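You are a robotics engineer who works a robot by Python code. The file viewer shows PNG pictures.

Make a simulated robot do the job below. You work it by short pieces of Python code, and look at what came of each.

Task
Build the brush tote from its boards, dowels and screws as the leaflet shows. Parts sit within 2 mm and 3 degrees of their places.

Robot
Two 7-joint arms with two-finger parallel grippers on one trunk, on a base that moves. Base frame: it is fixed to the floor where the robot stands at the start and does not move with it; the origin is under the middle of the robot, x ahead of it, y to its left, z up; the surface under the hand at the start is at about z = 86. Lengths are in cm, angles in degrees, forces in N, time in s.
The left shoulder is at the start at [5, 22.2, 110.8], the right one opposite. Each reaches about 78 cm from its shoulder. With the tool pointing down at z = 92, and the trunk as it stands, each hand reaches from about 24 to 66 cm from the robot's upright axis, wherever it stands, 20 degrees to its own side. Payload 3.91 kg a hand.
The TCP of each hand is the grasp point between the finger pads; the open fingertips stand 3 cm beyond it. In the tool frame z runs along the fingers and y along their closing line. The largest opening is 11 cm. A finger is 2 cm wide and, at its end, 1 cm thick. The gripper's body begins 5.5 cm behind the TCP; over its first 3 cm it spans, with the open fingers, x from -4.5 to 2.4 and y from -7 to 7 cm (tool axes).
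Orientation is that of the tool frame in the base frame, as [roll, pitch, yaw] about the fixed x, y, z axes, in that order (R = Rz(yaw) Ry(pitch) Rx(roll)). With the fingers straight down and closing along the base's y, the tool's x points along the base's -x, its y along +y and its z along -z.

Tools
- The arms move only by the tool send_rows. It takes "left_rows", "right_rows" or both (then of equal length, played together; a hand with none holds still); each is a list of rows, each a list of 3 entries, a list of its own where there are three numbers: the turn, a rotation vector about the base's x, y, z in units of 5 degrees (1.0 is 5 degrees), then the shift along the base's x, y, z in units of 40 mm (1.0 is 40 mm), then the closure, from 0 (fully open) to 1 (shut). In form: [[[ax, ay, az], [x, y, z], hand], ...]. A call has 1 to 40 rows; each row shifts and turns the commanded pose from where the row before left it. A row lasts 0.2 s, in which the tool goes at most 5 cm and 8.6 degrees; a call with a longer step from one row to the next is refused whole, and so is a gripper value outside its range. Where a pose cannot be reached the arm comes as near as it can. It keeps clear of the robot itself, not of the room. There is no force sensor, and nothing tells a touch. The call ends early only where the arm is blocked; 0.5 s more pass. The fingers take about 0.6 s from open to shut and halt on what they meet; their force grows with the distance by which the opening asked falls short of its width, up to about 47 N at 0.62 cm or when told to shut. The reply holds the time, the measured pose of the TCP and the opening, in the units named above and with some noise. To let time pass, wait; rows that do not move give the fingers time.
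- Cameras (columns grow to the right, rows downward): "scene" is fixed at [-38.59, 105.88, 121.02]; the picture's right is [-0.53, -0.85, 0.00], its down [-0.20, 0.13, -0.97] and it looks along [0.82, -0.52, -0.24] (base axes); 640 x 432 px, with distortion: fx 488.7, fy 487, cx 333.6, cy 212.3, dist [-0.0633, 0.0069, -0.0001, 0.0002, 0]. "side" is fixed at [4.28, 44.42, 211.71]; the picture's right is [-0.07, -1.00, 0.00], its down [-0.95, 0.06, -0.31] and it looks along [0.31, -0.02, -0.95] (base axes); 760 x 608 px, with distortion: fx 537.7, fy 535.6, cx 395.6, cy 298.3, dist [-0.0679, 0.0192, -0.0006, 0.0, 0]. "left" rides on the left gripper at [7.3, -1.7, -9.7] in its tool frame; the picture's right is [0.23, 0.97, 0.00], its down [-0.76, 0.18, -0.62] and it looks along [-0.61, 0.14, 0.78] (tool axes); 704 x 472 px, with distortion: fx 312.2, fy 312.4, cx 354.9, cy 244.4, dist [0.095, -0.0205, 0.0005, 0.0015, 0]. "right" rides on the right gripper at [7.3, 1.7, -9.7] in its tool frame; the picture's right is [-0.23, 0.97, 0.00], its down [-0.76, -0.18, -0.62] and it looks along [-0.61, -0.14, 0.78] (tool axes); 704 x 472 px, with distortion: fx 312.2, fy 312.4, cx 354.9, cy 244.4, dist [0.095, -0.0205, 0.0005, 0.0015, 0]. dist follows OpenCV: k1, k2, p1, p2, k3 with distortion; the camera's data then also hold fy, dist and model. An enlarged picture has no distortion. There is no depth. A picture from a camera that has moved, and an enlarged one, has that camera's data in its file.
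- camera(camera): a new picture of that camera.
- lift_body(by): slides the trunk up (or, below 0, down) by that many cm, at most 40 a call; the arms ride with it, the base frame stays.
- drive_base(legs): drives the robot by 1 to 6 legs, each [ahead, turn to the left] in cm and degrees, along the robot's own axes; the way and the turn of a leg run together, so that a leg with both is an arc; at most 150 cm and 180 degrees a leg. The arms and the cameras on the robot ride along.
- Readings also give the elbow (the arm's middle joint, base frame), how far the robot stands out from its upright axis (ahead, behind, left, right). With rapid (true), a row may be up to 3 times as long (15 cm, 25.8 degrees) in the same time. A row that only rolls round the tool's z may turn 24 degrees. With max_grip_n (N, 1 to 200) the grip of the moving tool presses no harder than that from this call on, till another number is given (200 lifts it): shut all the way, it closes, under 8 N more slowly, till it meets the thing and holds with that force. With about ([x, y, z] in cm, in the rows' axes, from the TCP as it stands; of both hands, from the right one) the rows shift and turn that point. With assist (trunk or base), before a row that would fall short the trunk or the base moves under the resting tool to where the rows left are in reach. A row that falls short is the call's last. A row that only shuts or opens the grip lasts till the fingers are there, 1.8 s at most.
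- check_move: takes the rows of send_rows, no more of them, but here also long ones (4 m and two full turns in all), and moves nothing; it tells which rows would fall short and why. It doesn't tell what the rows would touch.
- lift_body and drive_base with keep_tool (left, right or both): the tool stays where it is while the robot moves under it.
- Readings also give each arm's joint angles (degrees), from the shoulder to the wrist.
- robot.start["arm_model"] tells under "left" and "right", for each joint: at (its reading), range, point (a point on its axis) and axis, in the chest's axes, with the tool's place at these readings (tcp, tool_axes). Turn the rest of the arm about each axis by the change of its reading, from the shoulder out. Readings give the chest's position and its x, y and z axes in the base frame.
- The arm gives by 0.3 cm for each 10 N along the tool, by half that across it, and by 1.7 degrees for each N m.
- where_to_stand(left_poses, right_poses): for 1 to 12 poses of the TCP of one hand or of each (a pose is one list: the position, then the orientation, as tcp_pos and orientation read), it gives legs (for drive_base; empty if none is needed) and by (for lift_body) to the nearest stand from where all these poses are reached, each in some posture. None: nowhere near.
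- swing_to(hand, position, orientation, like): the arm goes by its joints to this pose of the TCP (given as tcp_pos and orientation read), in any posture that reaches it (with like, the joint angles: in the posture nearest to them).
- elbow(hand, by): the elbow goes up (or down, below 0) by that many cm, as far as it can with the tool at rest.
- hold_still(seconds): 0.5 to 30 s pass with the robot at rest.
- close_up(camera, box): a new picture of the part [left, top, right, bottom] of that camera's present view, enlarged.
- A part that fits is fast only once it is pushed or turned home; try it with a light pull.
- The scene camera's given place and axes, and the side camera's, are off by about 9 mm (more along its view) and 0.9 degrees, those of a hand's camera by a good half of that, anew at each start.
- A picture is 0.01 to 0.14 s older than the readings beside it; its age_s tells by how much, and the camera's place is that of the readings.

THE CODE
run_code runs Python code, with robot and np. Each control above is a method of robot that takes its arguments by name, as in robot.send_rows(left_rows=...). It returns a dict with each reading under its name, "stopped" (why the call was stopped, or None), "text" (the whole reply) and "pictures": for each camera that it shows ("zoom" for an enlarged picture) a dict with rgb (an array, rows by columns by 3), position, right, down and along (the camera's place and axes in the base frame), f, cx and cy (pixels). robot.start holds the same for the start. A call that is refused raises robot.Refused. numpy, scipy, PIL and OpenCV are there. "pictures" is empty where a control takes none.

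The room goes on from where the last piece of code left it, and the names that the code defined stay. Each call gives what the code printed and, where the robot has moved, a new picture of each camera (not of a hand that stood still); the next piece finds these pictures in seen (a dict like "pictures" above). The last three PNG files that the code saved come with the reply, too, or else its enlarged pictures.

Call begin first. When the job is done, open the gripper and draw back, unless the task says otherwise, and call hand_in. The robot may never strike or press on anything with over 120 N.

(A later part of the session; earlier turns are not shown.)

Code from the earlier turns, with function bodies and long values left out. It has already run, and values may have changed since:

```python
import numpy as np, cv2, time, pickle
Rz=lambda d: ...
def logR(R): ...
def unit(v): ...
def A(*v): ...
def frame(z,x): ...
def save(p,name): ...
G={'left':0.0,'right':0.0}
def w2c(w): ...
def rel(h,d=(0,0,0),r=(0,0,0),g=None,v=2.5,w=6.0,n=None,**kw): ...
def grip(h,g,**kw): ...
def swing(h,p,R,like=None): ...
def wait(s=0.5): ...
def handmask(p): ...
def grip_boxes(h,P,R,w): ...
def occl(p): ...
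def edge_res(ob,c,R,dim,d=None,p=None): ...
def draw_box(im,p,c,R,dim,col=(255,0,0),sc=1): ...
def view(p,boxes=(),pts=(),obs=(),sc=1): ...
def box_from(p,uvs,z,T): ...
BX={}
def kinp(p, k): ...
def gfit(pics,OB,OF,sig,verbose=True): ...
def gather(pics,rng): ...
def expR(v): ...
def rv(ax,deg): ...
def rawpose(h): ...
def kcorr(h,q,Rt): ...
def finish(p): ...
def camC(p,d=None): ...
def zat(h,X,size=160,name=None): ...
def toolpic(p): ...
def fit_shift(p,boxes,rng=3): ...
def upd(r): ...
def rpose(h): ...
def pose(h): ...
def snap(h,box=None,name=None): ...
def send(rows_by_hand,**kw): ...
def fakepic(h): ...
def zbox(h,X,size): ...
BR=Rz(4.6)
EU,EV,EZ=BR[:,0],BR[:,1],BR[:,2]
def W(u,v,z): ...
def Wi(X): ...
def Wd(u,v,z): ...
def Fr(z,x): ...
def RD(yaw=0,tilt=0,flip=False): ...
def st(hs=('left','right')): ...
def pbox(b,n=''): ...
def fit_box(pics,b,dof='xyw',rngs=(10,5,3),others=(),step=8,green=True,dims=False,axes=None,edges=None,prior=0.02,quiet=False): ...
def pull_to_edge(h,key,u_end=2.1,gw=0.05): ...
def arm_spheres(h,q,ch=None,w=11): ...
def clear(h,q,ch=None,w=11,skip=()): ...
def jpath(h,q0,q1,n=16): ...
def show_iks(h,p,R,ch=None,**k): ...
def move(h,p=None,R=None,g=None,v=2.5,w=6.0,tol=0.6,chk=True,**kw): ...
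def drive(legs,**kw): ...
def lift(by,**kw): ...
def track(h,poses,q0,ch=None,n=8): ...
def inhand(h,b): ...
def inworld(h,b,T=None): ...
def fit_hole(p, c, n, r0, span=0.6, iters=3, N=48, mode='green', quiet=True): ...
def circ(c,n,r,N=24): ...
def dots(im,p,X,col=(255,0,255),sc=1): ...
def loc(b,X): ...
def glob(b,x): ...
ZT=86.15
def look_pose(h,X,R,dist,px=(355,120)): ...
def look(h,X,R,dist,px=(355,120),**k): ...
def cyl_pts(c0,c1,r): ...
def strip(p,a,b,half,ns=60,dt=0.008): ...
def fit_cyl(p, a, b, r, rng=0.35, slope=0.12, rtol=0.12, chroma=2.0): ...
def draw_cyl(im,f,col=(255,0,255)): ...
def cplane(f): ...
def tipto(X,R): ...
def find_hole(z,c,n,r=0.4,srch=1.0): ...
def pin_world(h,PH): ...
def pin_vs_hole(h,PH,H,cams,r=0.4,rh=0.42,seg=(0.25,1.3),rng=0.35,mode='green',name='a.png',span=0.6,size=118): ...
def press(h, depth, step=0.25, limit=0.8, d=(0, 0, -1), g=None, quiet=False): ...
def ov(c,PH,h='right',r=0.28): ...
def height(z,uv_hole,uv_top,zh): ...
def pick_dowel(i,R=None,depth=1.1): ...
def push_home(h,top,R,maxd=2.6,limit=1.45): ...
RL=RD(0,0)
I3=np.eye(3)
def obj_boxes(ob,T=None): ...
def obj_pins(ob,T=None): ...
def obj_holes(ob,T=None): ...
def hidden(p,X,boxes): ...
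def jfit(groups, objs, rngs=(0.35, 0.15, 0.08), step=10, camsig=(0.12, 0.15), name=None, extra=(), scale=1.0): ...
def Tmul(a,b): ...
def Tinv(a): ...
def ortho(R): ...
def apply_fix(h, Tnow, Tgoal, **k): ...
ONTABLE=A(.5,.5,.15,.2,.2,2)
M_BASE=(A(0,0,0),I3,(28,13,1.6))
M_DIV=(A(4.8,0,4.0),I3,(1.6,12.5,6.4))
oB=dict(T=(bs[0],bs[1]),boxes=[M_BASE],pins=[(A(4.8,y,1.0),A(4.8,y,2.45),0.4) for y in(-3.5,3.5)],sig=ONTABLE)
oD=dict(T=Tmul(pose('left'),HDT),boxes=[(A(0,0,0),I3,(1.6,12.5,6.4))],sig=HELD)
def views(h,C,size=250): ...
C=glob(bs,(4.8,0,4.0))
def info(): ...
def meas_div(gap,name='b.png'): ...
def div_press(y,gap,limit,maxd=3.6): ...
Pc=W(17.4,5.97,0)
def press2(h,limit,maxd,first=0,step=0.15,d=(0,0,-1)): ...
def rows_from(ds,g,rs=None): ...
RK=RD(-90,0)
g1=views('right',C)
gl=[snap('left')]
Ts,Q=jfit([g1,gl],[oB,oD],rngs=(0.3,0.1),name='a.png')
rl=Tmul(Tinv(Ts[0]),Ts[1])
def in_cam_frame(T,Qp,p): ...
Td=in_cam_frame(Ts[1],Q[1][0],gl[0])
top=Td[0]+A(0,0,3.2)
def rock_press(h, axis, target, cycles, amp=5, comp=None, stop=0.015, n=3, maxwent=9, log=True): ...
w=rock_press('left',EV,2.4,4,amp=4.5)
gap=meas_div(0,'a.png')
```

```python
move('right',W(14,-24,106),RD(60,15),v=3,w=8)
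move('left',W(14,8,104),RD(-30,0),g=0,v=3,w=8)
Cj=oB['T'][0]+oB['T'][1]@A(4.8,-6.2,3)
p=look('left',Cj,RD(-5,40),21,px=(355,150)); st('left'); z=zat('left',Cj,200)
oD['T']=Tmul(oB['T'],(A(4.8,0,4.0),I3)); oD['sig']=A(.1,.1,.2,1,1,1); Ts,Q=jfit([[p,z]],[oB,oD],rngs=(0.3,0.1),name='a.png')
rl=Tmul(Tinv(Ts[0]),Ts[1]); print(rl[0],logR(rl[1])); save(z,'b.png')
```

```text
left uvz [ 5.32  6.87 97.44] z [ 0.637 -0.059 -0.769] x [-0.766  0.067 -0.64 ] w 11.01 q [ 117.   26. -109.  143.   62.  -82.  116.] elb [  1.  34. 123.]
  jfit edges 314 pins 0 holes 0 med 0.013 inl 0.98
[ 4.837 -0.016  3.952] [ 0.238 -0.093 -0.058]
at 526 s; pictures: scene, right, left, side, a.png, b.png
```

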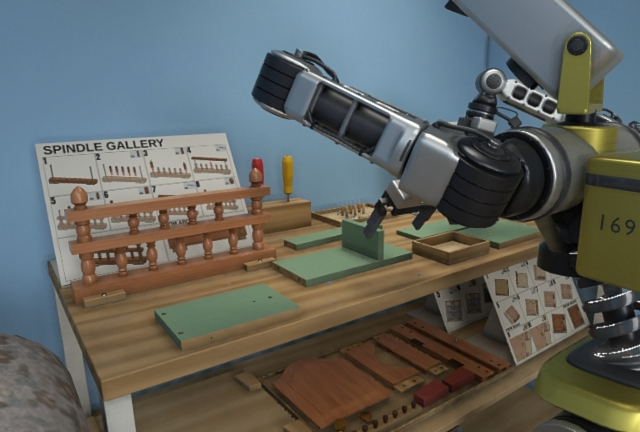

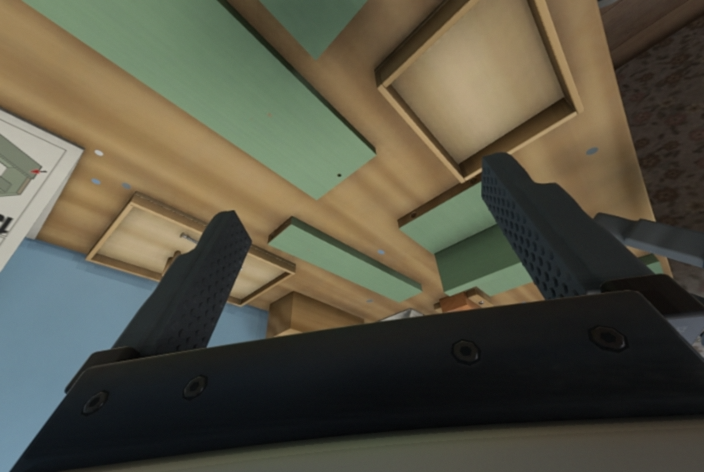

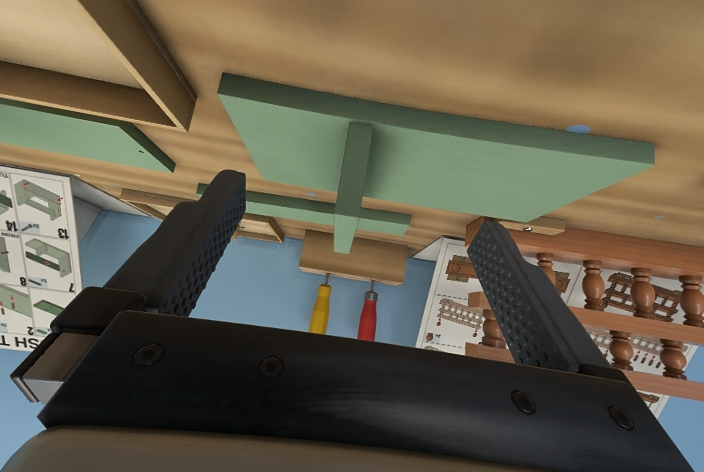

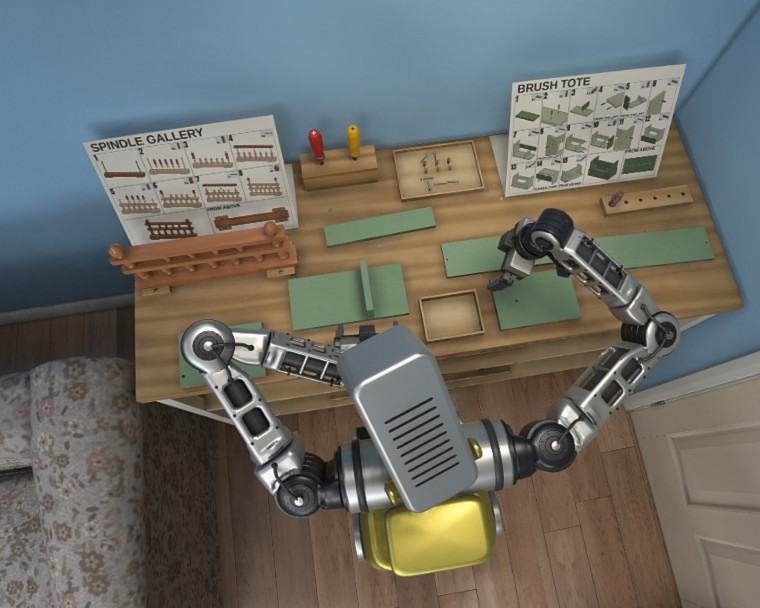

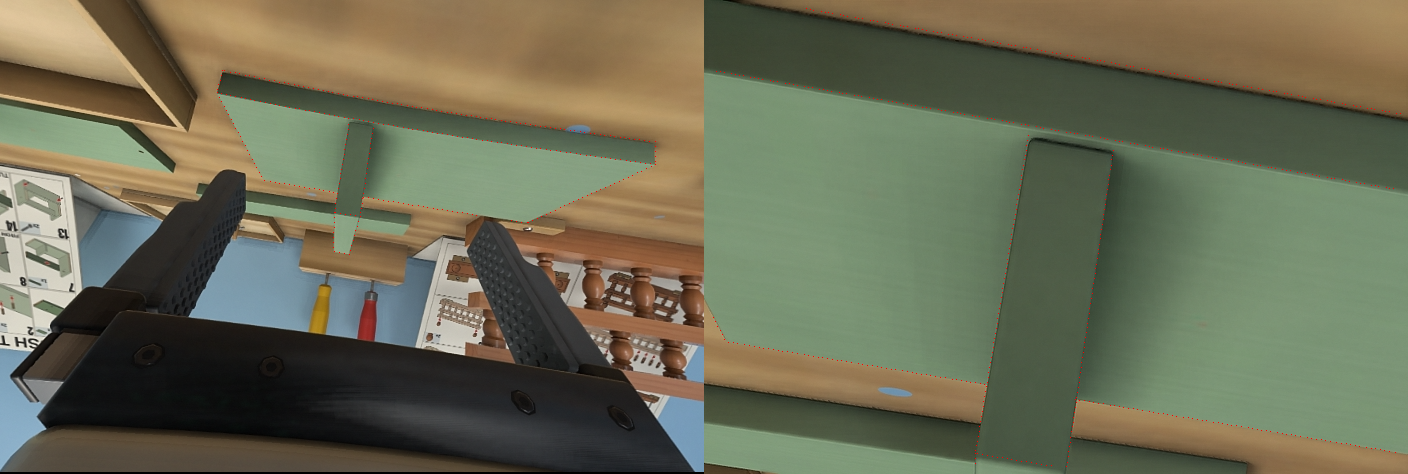

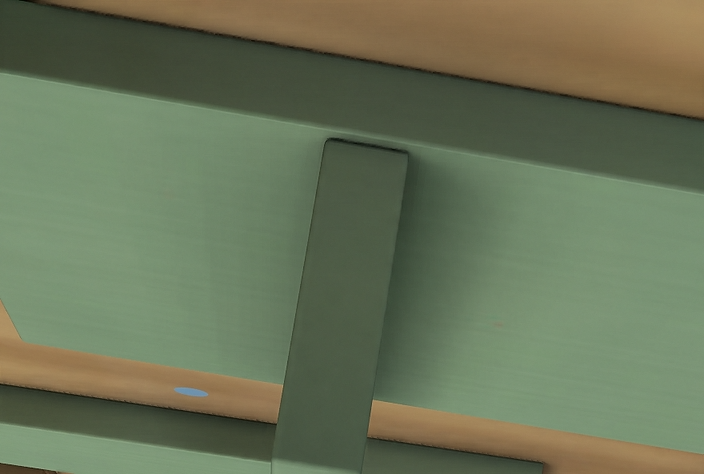

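```python
oB['T']=Ts[0]
move('left',W(12,20,106),RD(0,10),v=3,w=8); move('left',W(10,42,104),RD(0,0),v=3,w=8)
oS=dict(T=oB['T'],boxes=[M_BASE,M_DIV],sig=ONTABLE)
Rg=frame(-EZ,-oS['T'][1][:,1]); Pd=oS['T'][0]+oS['T'][1]@A(4.8,0,7.2)
move('right',Pd+A(0,0,9),Rg,g=w2c(4),v=3,w=8); wait(); p=snap('right')
Ts,Q=jfit([[p]],[oS],camsig=(0.005,0.01),name='a.png'); oS['T']=Ts[0]; Pd=oS['T'][0]+oS['T'][1]@A(4.8,0,7.2); print(Wi(Pd))
move('right',Pd-A(0,0,1.0),Rg,v=1.5); grip('right',w2c(2.2)); print(grip('right',1.0)); snap('right')
HS=Tmul(Tinv(pose('right')),oS['T']); print(HS)
rel('right',(0,0,2),v=0.7); rel('right',(0,0,12),v=2); st('right')
```

```text
jfit edges 153 pins 0 holes 0 med 0.012 inl 0.73
[17.391  5.758 93.993]
1.53
(array([0.054, 4.854, 6.072]), array([[-0.004, -1.   , -0.   ],
       [-1.   ,  0.004, -0.006],
       [ 0.006,  0.   , -1.   ]]))
right uvz [ 17.5    5.58 106.98] z [ 0.004 -0.003 -1.   ] x [-1.     0.005 -0.004] w 1.53 q [ 104.   -3.  -79.   61.   97. -106.   66.] elb [  4. -19. 118.]
at 540 s; pictures: scene, right, left, side, a.png
```

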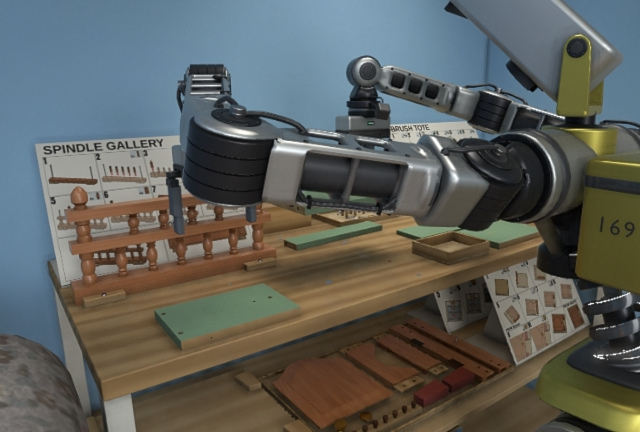

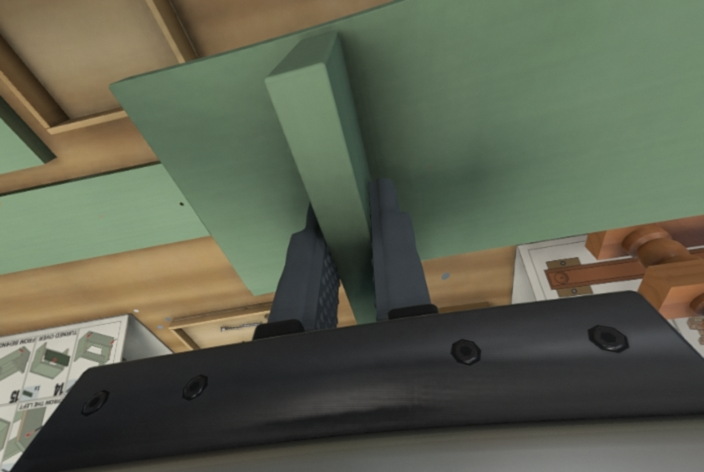

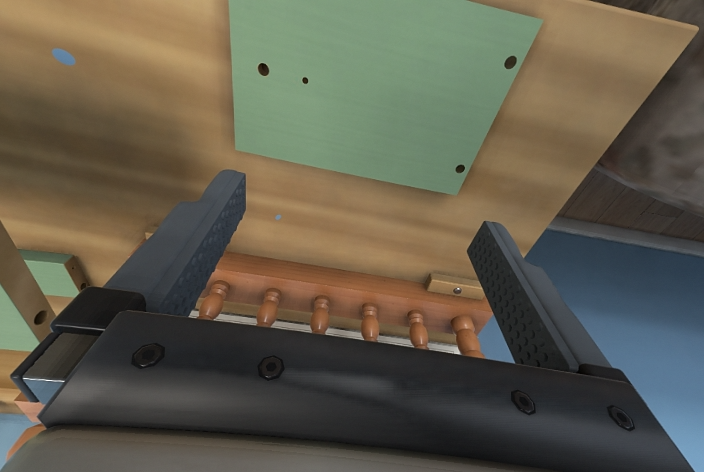

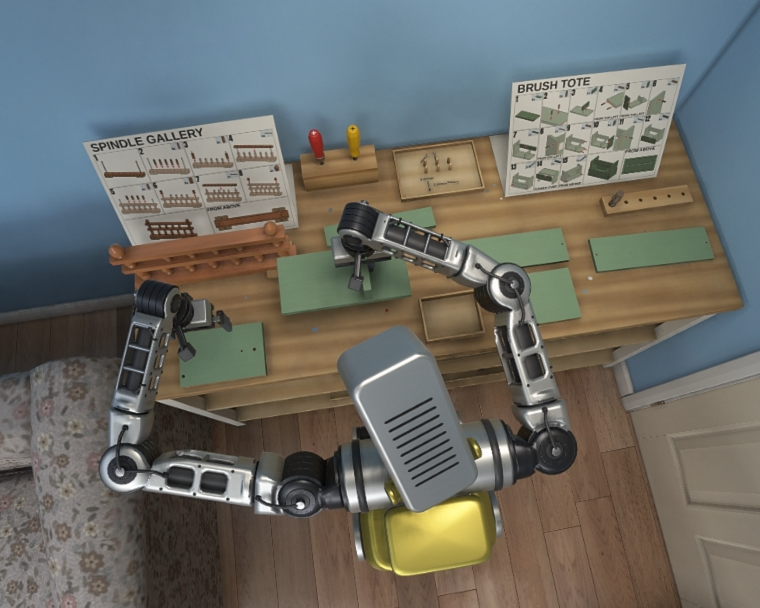

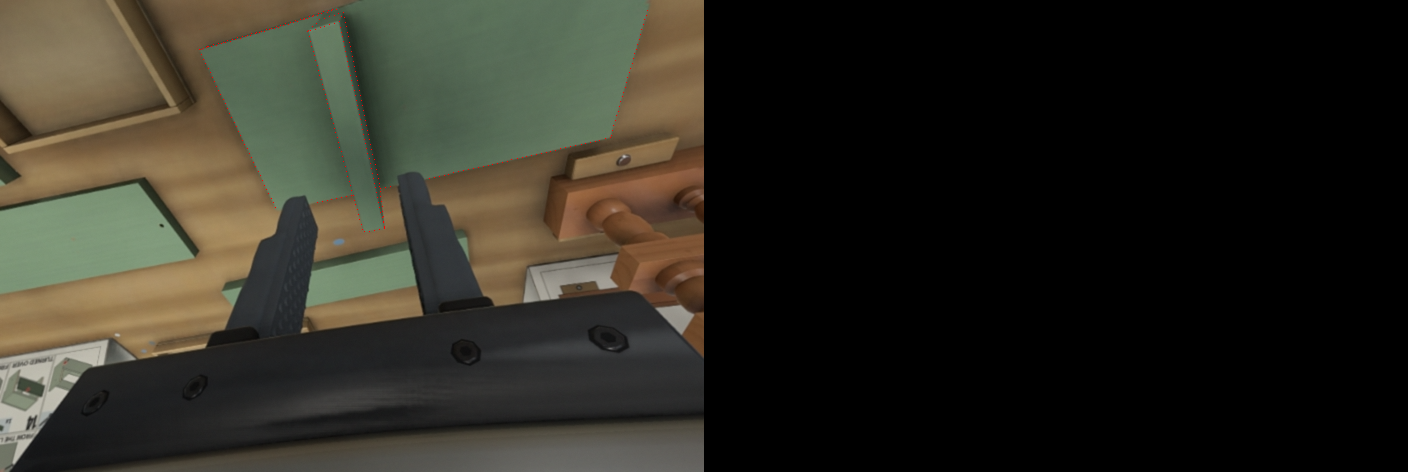

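```python
move('right',W(16,-12,107),RD(0,0),v=3)
move('right',W(16,-12,107),RD(90,0),w=7); move('right',W(16,-12,107),RD(179.9,0),w=7); st('right')
eA=BX['endA']; p=snap('left'); eA,ob=fit_box([p],eA); pbox(eA); u0,v0,_=Wi(eA[0])
R=RD(0,0)
move('left',tipto(W(u0-8.3,v0,92),R),R,g=0.08,v=3); move('left',tipto(W(u0-8.3,v0,86.7),R),R,v=1.5)
move('left',tipto(W(15-7.45,v0,86.7),R),R,v=1.0); move('left',tipto(W(15-8.3,v0,92),R),R,v=1.5)
R=RD(-90,0)
move('left',tipto(W(15,v0+12,93),R),R,g=w2c(9),v=3,w=8); move('left',tipto(W(15,v0+12,86.7),R),R,v=1.5)
move('left',tipto(W(15,25.8+0.95,86.7),R),R,v=1.5); move('left',tipto(W(15,28,93),R),R,v=1.5)
move('left',W(13,30,102),RD(-80,0),g=0,v=3); wait(); p=snap('left')
eA,ob=fit_box([p],[W(15,15.8,ZT+.8),Rz(4.6-90),A(20,13,1.6)]); pbox(eA); BX['endA']=eA; save(view(p,[eA]),'a.png')
```

```text
right uvz [ 16.08 -11.88 107.08] z [ 0.004 -0.003 -1.   ] x [ 1.    -0.004  0.004] w 1.53 q [ 107.   30.  -85.   90.  105. -104. -118.] elb [  1. -35. 119.]
  fit n=74 med 0.17 px, inl 1.00
 c [ 7.91 41.8  86.94] X [-0.004 -1.     0.   ] Y [ 1.    -0.004  0.   ] Z [0. 0. 1.] [20.  13.   1.6]
  fit n=72 med 0.18 px, inl 0.99
 c [15.18 15.74 86.95] X [ 0. -1.  0.] Y [1. 0. 0.] Z [0. 0. 1.] [20.  13.   1.6]
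at 568 s; pictures: scene, right, left, side, a.png
```

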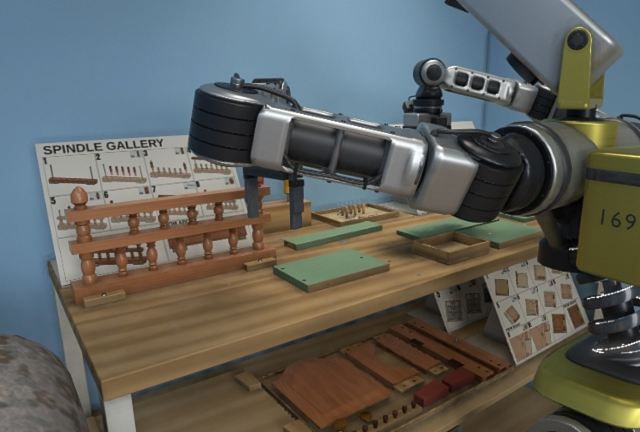

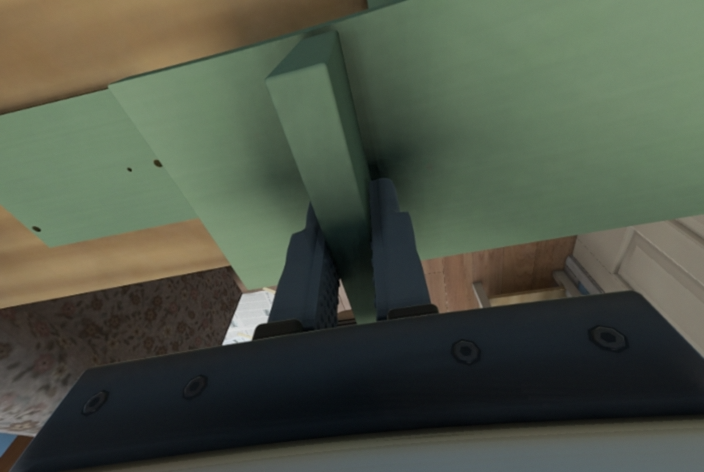

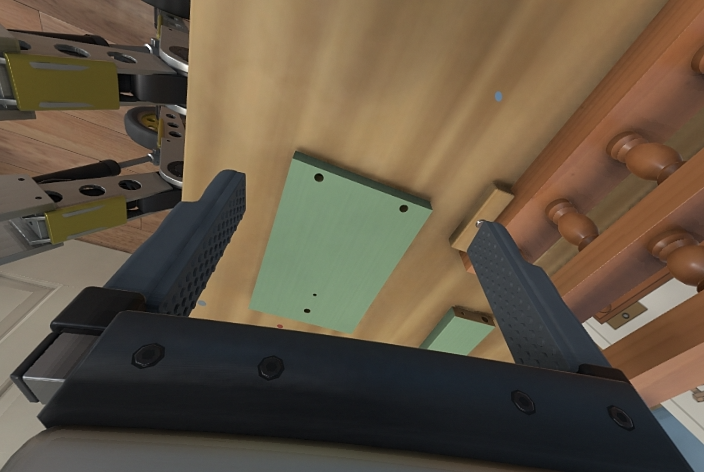

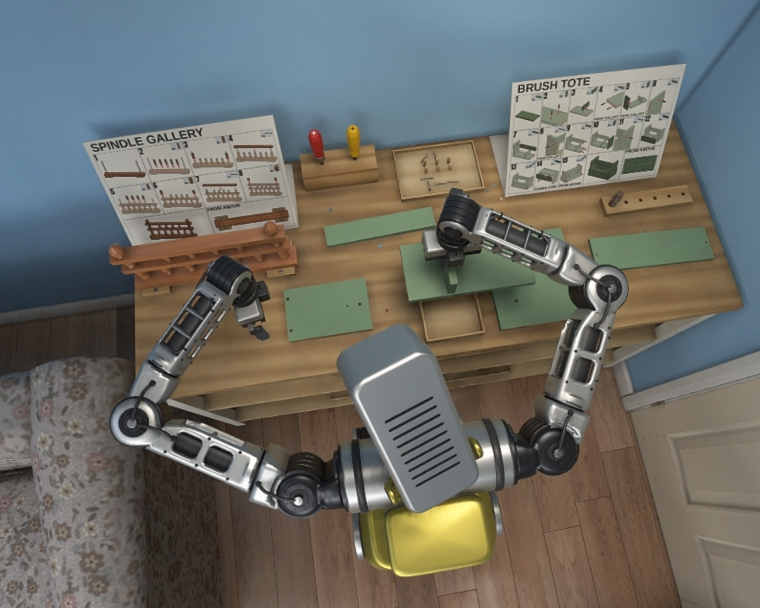

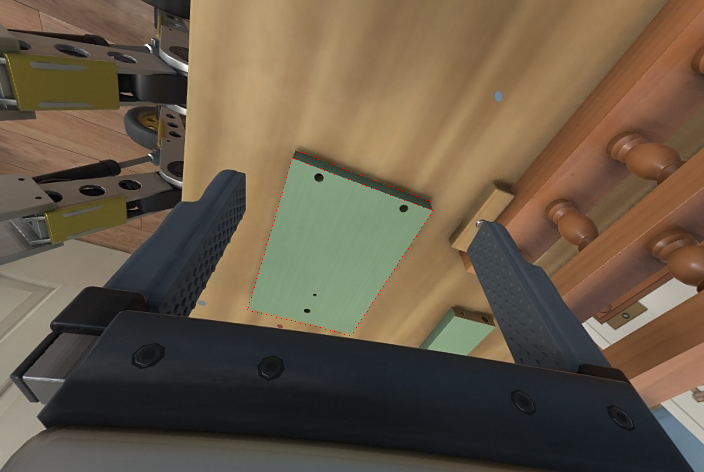

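```python
move('left',W(8,32,104),RD(-60,0),v=3,w=8)
move('right',W(20,-10,107),v=3)
drive([[0,42]],keep_tool='right'); st()
RXV=Fr((1,0,0),(0,1,0)); RXU=Fr((1,0,0),(0,0,1)); RXD=Fr((1,0,0),(0,0,-1))
o=show_iks('left',W(2,24,103),RXV,n=16)
for mg,q,el in o[:5]:
    print(track('left',[(W(10,24,103),RXV),(W(10,28,106),RXD),(W(10,30,101),RXD),(W(10,28,108),RXV),(W(10,25,108),RXU),(W(10,25,101),RXU)],q,n=4))
```

```text
robot [-29.1   0.1 111. ] 35.1 None
left uvz [-17.26  47.61 103.89] z [ 0.002  0.003 -1.   ] x [-0.906  0.423 -0.   ] w 10.98 q [ 121.   71. -102.  113.  106. -102.  -17.] elb [-45.  50. 116.]
right uvz [ 19.92 -10.28 106.9 ] z [ 0.002  0.002 -1.   ] x [1.    0.    0.002] w 1.53 q [ 111.   78.  -83.  112.  105. -114. -108.] elb [ 10. -34. 114.]
   margin 1 [ 106.   33. -127.  143.  157.   76. -151.] elbow [-26.  48. 117.] clear (7.7, 'boards', 13) path (7.7, 'boards', 13)
   margin 1 [ 68.  44. -91. 143. -21. -64.  -3.] elbow [-31.  49. 102.] clear (7.7, 'boards', 13) path (2.7, 'boards', 12)
   margin 1 [  5.   9. -32. 143.   5. -52. -82.] elbow [-36.  27.  82.] clear (7.7, 'boards', 13) path (-0.5, 'boards', 12)
[(2, [106, 24, -123, 126, 162, 67, -148]), (-1, [92, 39, -103, 126, 164, 53, -77]), (1, [87, 41, -108, 122, 154, 50, -70]), (-1, [122, 28, -131, 127, 164, 58, -138]), (-1, [152, -15, -147, 130, 164, 72, -172]), (-1, [138, -18, -147, 128, 164, 83, -172])]
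[(5, [70, 33, -87, 126, -17, -57, -4]), (18, [47, 32, -55, 126, 0, -48, 53]), (19, [39, 34, -54, 122, -7, -38, 56]), (17, [78, 40, -84, 127, -5, -51, -5]), (16, [103, 32, -109, 128, -9, -60, -71]), (16, [86, 33, -108, 125, -23, -60, -73])]
[(5, [18, 4, -35, 126, 3, -49, -79]), (11, [16, -12, -18, 126, 17, -58, -16]), (16, [13, 2, -21, 122, 22, -45, -9]), (17, [42, 25, -46, 127, 7, -52, -50]), (16, [71, 34, -78, 128, -4, -57, -103]), (16, [61, 34, -82, 125, -20, -52, -98])]
at 576 s; pictures: scene, right, left, side
```

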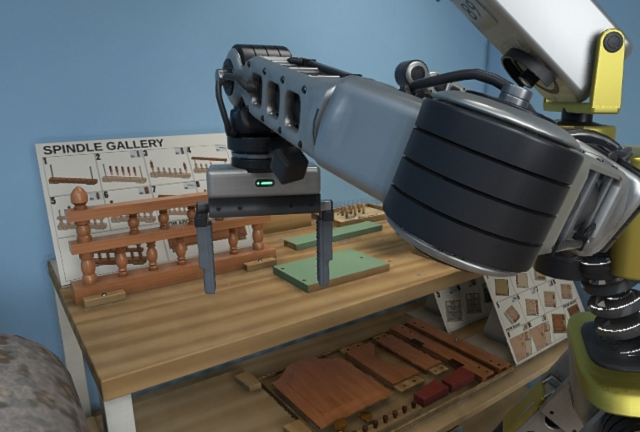

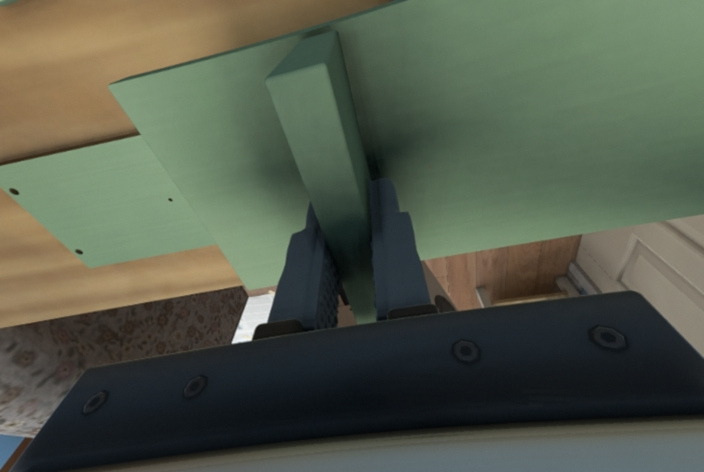

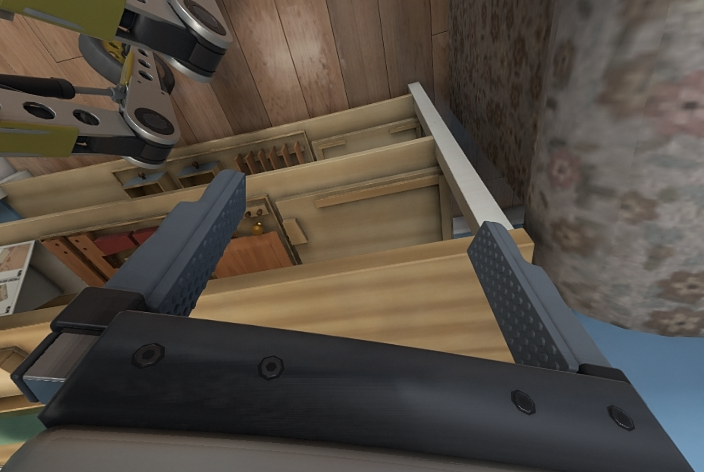

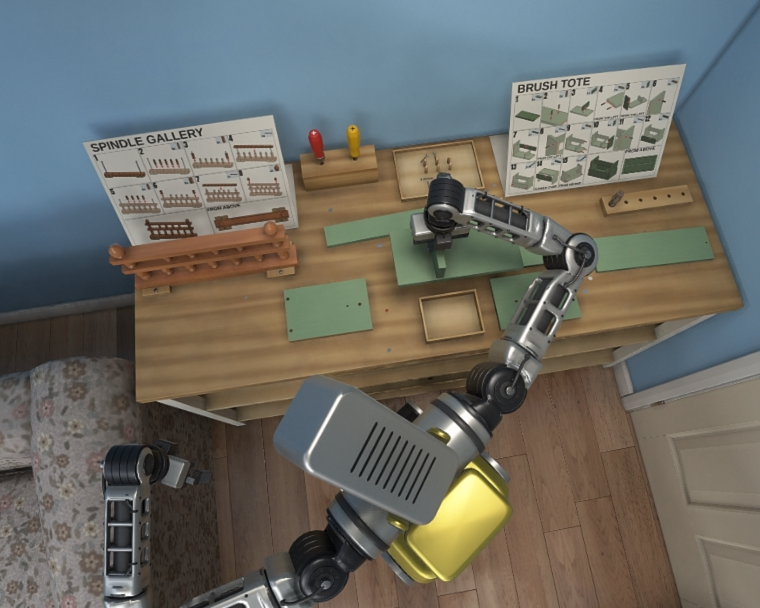

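```python
drive([[0,10]]); st()
swing('left',W(0,28,103),RXV,like=[68,44,-91,140,-21,-64,-3]); grip('left',w2c(4.5)); st('left')
R=RD(180,0); Tg=(W(17,22,103),Fr((0,0,1),(0,1,0)))
Th=Tmul(Tg,Tinv(HS)); print(Wi(Th[0]))
move('right',W(18,8,109),Th[1],v=3); move('right',Th[0],Th[1],v=2.5); wait(); st()
pl=snap('left'); pr=snap('right'); oS['T']=Tmul(pose('right'),HS); oS['sig']=A(.3,.3,.3,.5,.5,.5)
Ts,Q=jfit([[pl]],[oS],camsig=(0.005,0.01),name='a.png'); print(Wi(Ts[0][0]),BR.T@logR(Ts[0][1]@Tg[1].T))
```

```text
robot [-29.1   0.1 111. ] 44.9 None
left uvz [-25.78  49.01 104.01] z [ 0.001  0.003 -1.   ] x [-0.966  0.259 -0.001] w 10.98 q [ 121.   71. -102.  113.  106. -102.  -17.] elb [-54.  46. 117.]
right uvz [ 21.11  -1.39 107.03] z [ 0.003  0.002 -1.   ] x [0.985 0.172 0.004] w 1.53 q [ 111.   78.  -83.  112.  105. -114. -108.] elb [ 15. -27. 114.]
left uvz [  0.02  28.09 102.97] z [1.    0.008 0.005] x [-0.008  1.     0.001] w 4.45 q [  82.   42. -103.  136.  -24.  -52.   11.] elb [-38.  49. 108.]
[ 16.969  26.815 109.102]
left uvz [  0.    28.09 103.03] z [1.    0.008 0.005] x [-0.008  1.     0.001] w 4.45 q [  82.   43. -103.  136.  -24.  -52.   11.] elb [-38.  49. 108.]
right uvz [ 17.1   26.87 109.05] z [-0.003  0.007 -1.   ] x [ 1.    -0.002 -0.003] w 1.53 q [ 110.   25.  -90.   70.  104. -104.  -88.] elb [ 16.  -1. 121.]
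  jfit edges 120 pins 0 holes 0 med 0.013 inl 0.92
[ 17.317  22.159 103.056] [0.853 0.352 0.587]
at 586 s; pictures: scene, right, left, side, a.png
```

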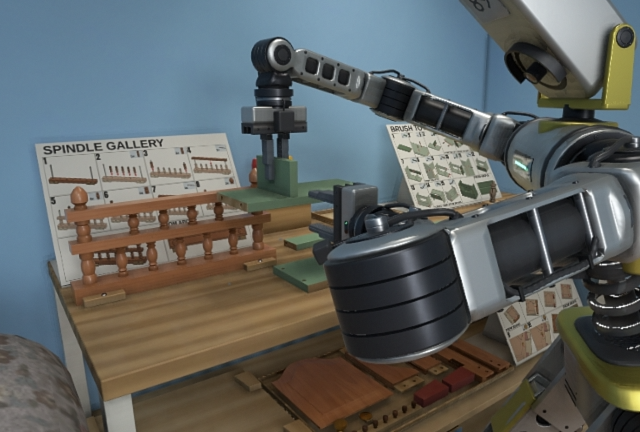

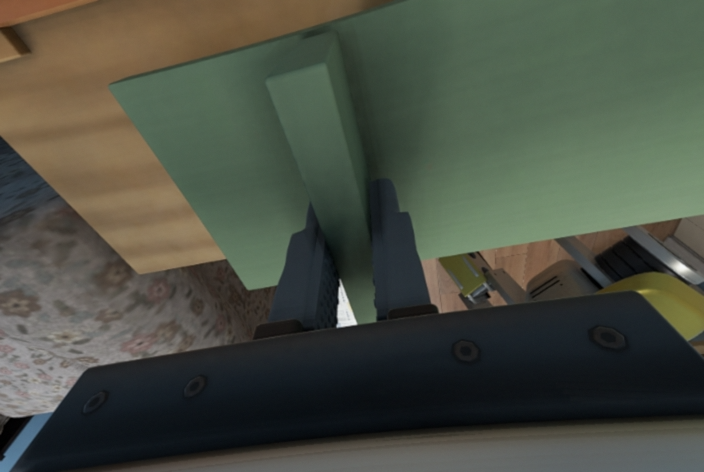

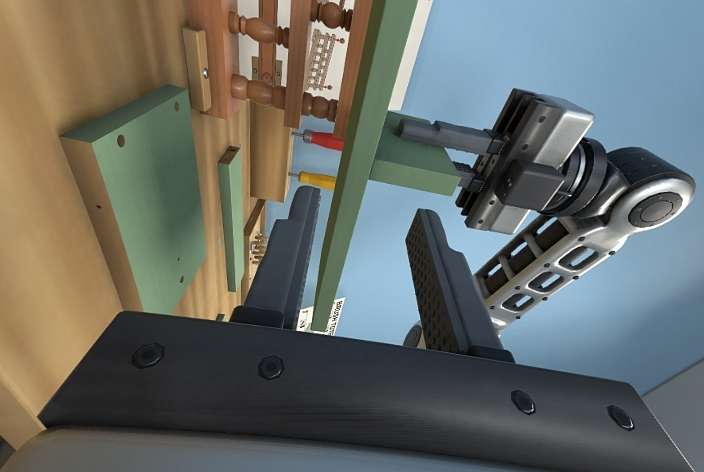

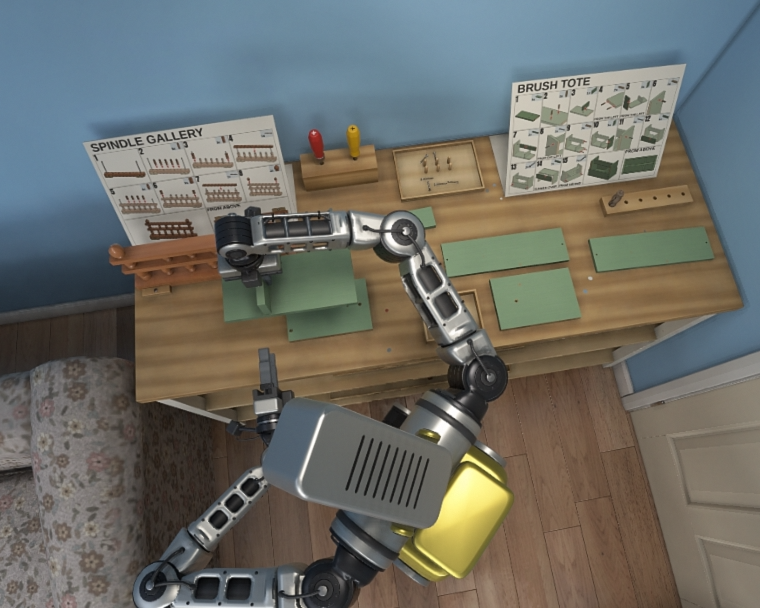

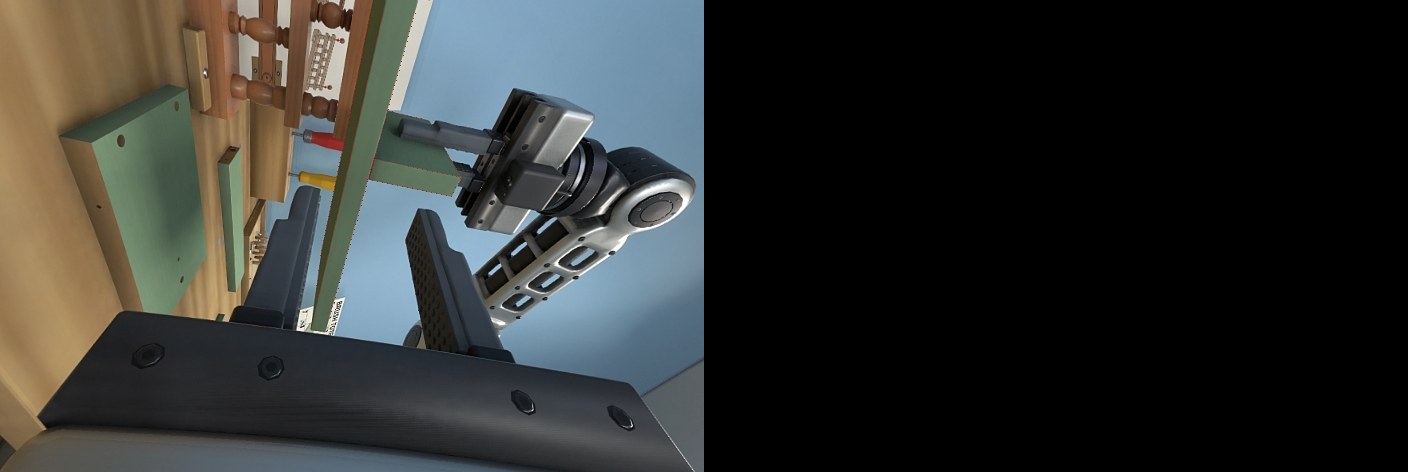

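```python
T=Ts[0]; PL=T[0]+T[1]@A(-1,3.5,0); RLg=frame(-T[1][:,1],T[1][:,0]); RLg=expR(0.5*logR(RXV@RLg.T))@RLg
move('left',PL-EU*8,RLg,v=2); move('left',PL,RLg,v=1.5); grip('left',w2c(2.2)); print(grip('left',1.0))
grip('right',w2c(4)); rel('right',(0,0,7),v=2); wait()
HL=(A(1,0,3.5),np.array([[1,0,0],[0,0,1],[0,-1,0.]])); print(Tmul(Tinv(pose('left')),T))
move('right',W(22,-8,112),RD(60,10),v=3,w=8); st()
```

```text
1.59
(array([1.001, 0.158, 3.519]), array([[ 1.   , -0.006, -0.009],
       [ 0.009, -0.007,  1.   ],
       [-0.006, -1.   , -0.007]]))
Traceback (most recent call last):
  File "code85", line 6, in <module>
    move('right',W(22,-8,112),RD(60,10),v=3,w=8); st()
    ~~~~^^^^^^^^^^^^^^^^^^^^^^^^^^^^^^^^^^^^^^^^
Stop: not moved: right hand would fall short: row 17 (row 17: joint 1, 6 at its end (1 is at the shoulder); short by 0.9 cm and 3.0 degrees; another posture of the arm reaches the last pose; with assist the robot looks for a place from which the rows are in reach)
at 593 s; pictures: scene, right, left, side
```

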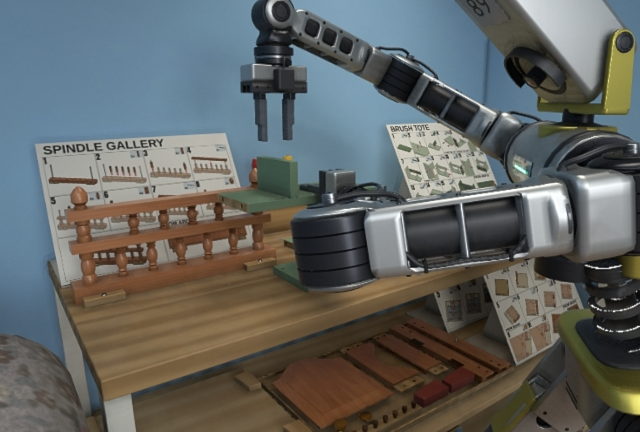

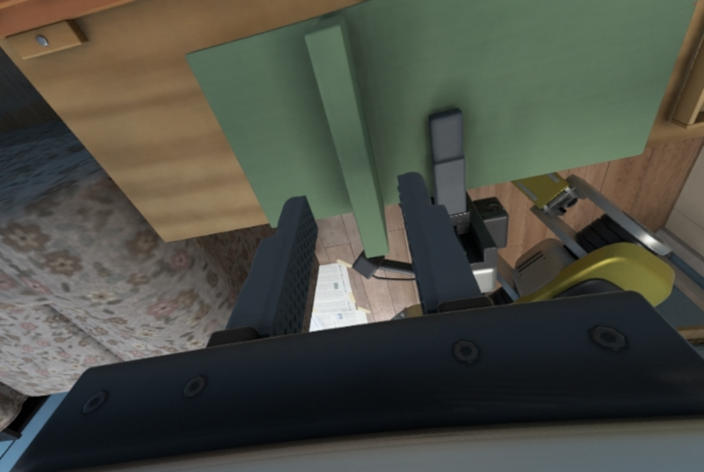

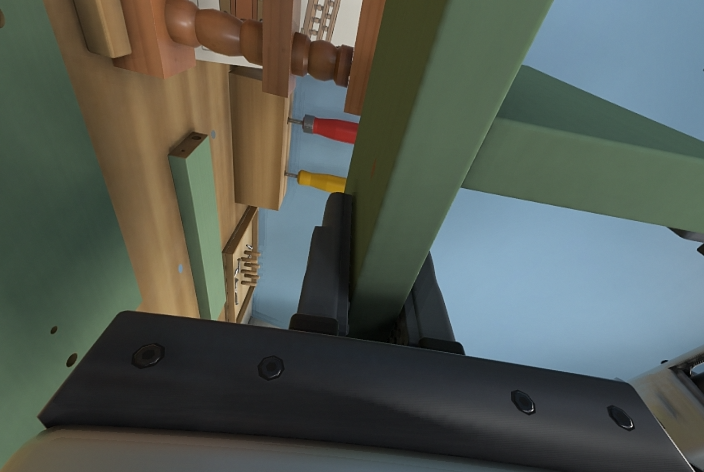

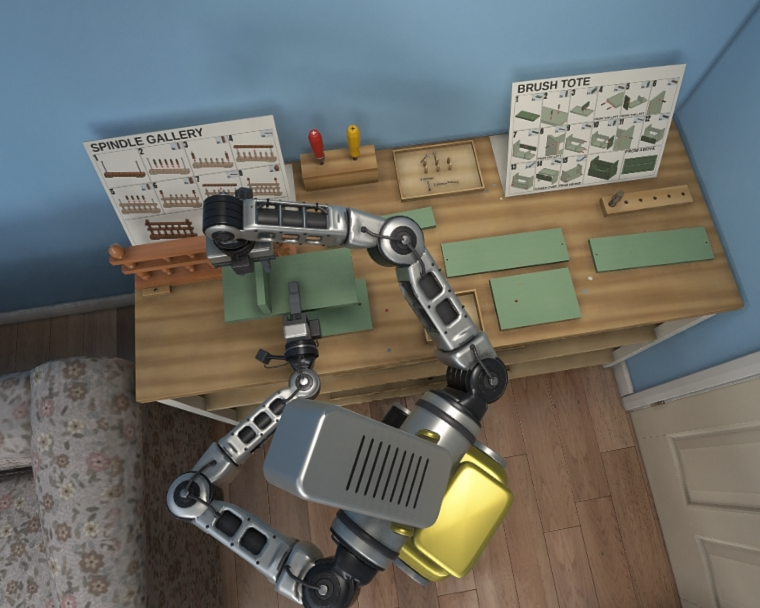

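```python
move('right',W(26,4,112),RD(110,10),v=3,w=8); move('right',W(32,-10,106),RD(50,15),v=3,w=8)
move('left',W(12,28,105.5),RXV,v=2.5); move('left',W(12,30,105.5),RXD,w=6)
move('left',W(12,30,101.9),RXD,v=1); d,lag=press('left',1.3,step=0.15,limit=0.17); st()
oS['T']=Tmul(pose('left'),HL); oS['sig']=A(.3,.3,.3,.6,.6,.6)
oS['holes']=[(A(-14,y,0),A(-1,0,0),0.435,'lum') for y in(-4,4)]
Ctop=oS['T'][0]+oS['T'][1]@A(-14,0,0); print(Wi(Ctop))
for yaw in(60,90,120):
    print(yaw); show_iks('right',tipto(Ctop+EU*4+A(0,0,3),RD(yaw,15)),RD(yaw,15),n=5)
```

```text
press (sent,lag): [(0.15, -0.13), (0.3, -0.07), (0.45, 0.03), (0.6, 0.01), (0.75, 0.08), (0.9, 0.21)] side [-0.27  0.01  0.  ]
left uvz [ 12.03  30.06 101.21] z [ 1.    -0.002  0.   ] x [ 0. -0. -1.] w 1.59 q [ 51.  22. -65. 109.  -4. -33.  56.] elb [-32.  42.  94.]
right uvz [ 32.05  -9.93 105.9 ] z [ 0.168  0.2   -0.965] x [-0.615 -0.744 -0.261] w 4.03 q [ 125.   92.  -98.   98.   92. -102.    1.] elb [ 12. -32. 111.]
[ 15.532  30.053 114.212]
60
   margin 18 [125.  19. -99.  56. 111. -97.  23.] elbow [ 12.  -1. 127.] clear (10.1, 'gallery', 12) path (6.0, 'leaf2', 12)
90
   margin 16 [123.  20. -96.  51. 114. -99. -10.] elbow [ 13.  -1. 126.] clear (10.1, 'gallery', 12) path (4.5, 'leaf2', 12)
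   margin 8 [ 133.   17. -120.   51.  -45.   90.  164.] elbow [ 10.  -2. 130.] clear (10.1, 'gallery', 12) path (6.1, 'drivers', 14)
120
   margin 14 [ 125.   14. -109.   39.  -49.  101.  132.] elbow [ 11.   1. 127.] clear (10.1, 'gallery', 12) path (6.0, 'drivers', 14)
   margin 10 [ 121.   15.  -95.   39.  119. -105.  -46.] elbow [ 12.   1. 126.] clear (10.1, 'gallery', 12) path (3.1, 'leaf2', 12)
   margin 3 [ 129.  -20.  121.   39. -109. -108.  -84.] elbow [  0.  10. 128.] clear (10.1, 'gallery', 12) path (9.3, 'leaf2', 12)
at 608 s; pictures: scene, right, left, side
```

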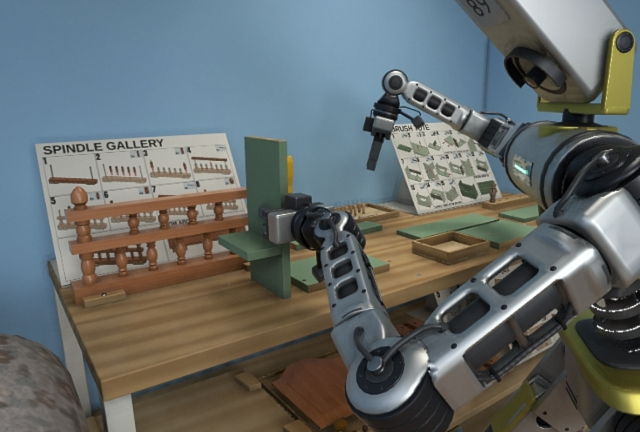

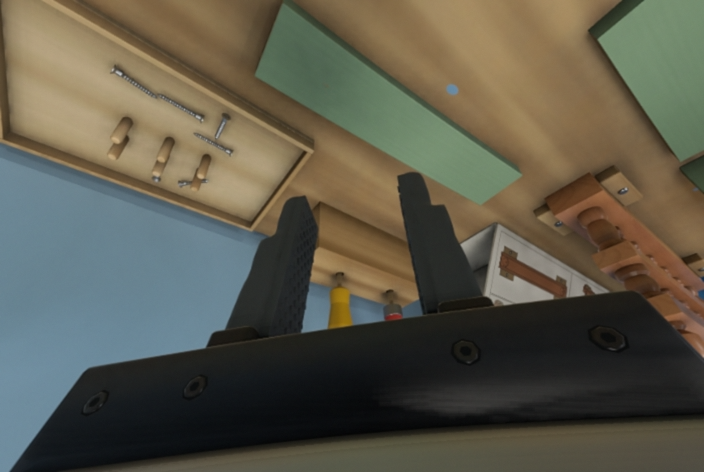

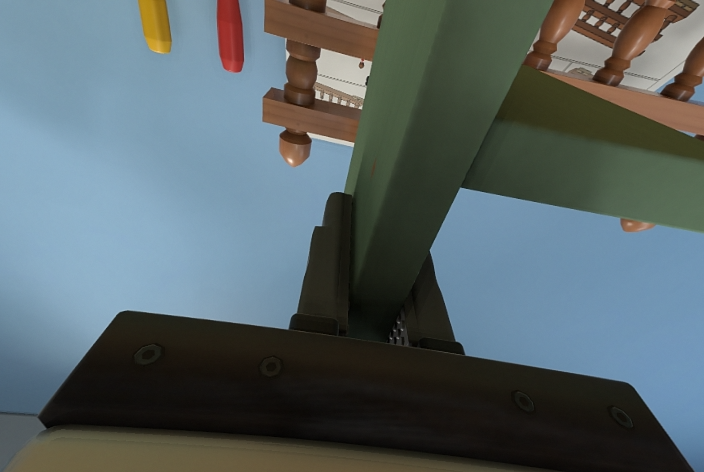

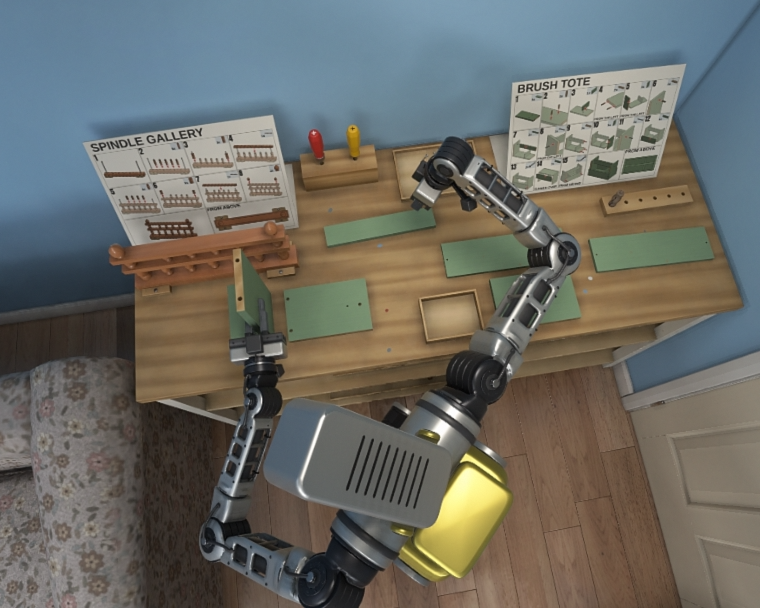

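```python
rel('left',(0,0,0.3),n=1); lift(7,keep_tool='both'); st()
d,lag=press('left',0.8,step=0.1,limit=0.15)
DH=pick_dowel(1)
RI=RD(60,15)
move('right',W(34,-8,112),RD(30,15),v=4,w=8); move('right',W(22,14,123),RI,v=3,w=8)
oS['T']=Tmul(pose('left'),HL); H=oS['T'][0]+oS['T'][1]@A(-14,-4,0); print(Wi(H))
top,bot=pin_world('right',DH); move('right',pose('right')[0]+H+A(0,0,4)-bot,v=3); wait(); st('right')
g=[snap('right'),zat('right',H,200)]
Ts,Q=jfit([g],[oS],camsig=(0.005,0.01),name='a.png'); print(Wi(Ts[0][0]),Wi(oS['T'][0]),BR.T@logR(Ts[0][1]@oS['T'][1].T))
```

```text
chest [-29.2   0.1 117.6] None
left uvz [ 12.14  30.14 101.3 ] z [ 1.    -0.     0.002] x [ 0.002 -0.001 -1.   ] w 1.59 q [ 40.  20. -63. 103. -15. -24.  58.] elb [-34.  39.  96.]
right uvz [ 32.1   -9.74 105.9 ] z [ 0.167  0.2   -0.965] x [-0.615 -0.744 -0.261] w 4.03 q [ 123.   97. -107.  103.   89.  -91.    1.] elb [ 10. -34. 116.]
press (sent,lag): [(0.1, -0.08), (0.2, 0.1), (0.3, 0.18)] side [-0.01 -0.09  0.  ]
  dowel off 0.02 tilt -0.2 r 0.404 score 4.1
  width 0.58 [array([-0.206,  0.02 ,  2.101]), array([0.555, 0.02 , 5.003])]
[ 19.561  30.058 114.218]
right uvz [ 19.03  29.3  123.21] z [ 0.132  0.219 -0.967] x [-0.487 -0.835 -0.256] w 0.58 q [116.  24. -87.  65.  99. -99.  29.] elb [ 15.  -2. 131.]
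  jfit edges 46 pins 0 holes 0 med 0.009 inl 0.93
[ 15.469  30.217 100.236] [ 15.62   30.064 100.202] [ 0.13  -0.002  0.152]
at 626 s; pictures: scene, right, left, side, c.png, a.png
```

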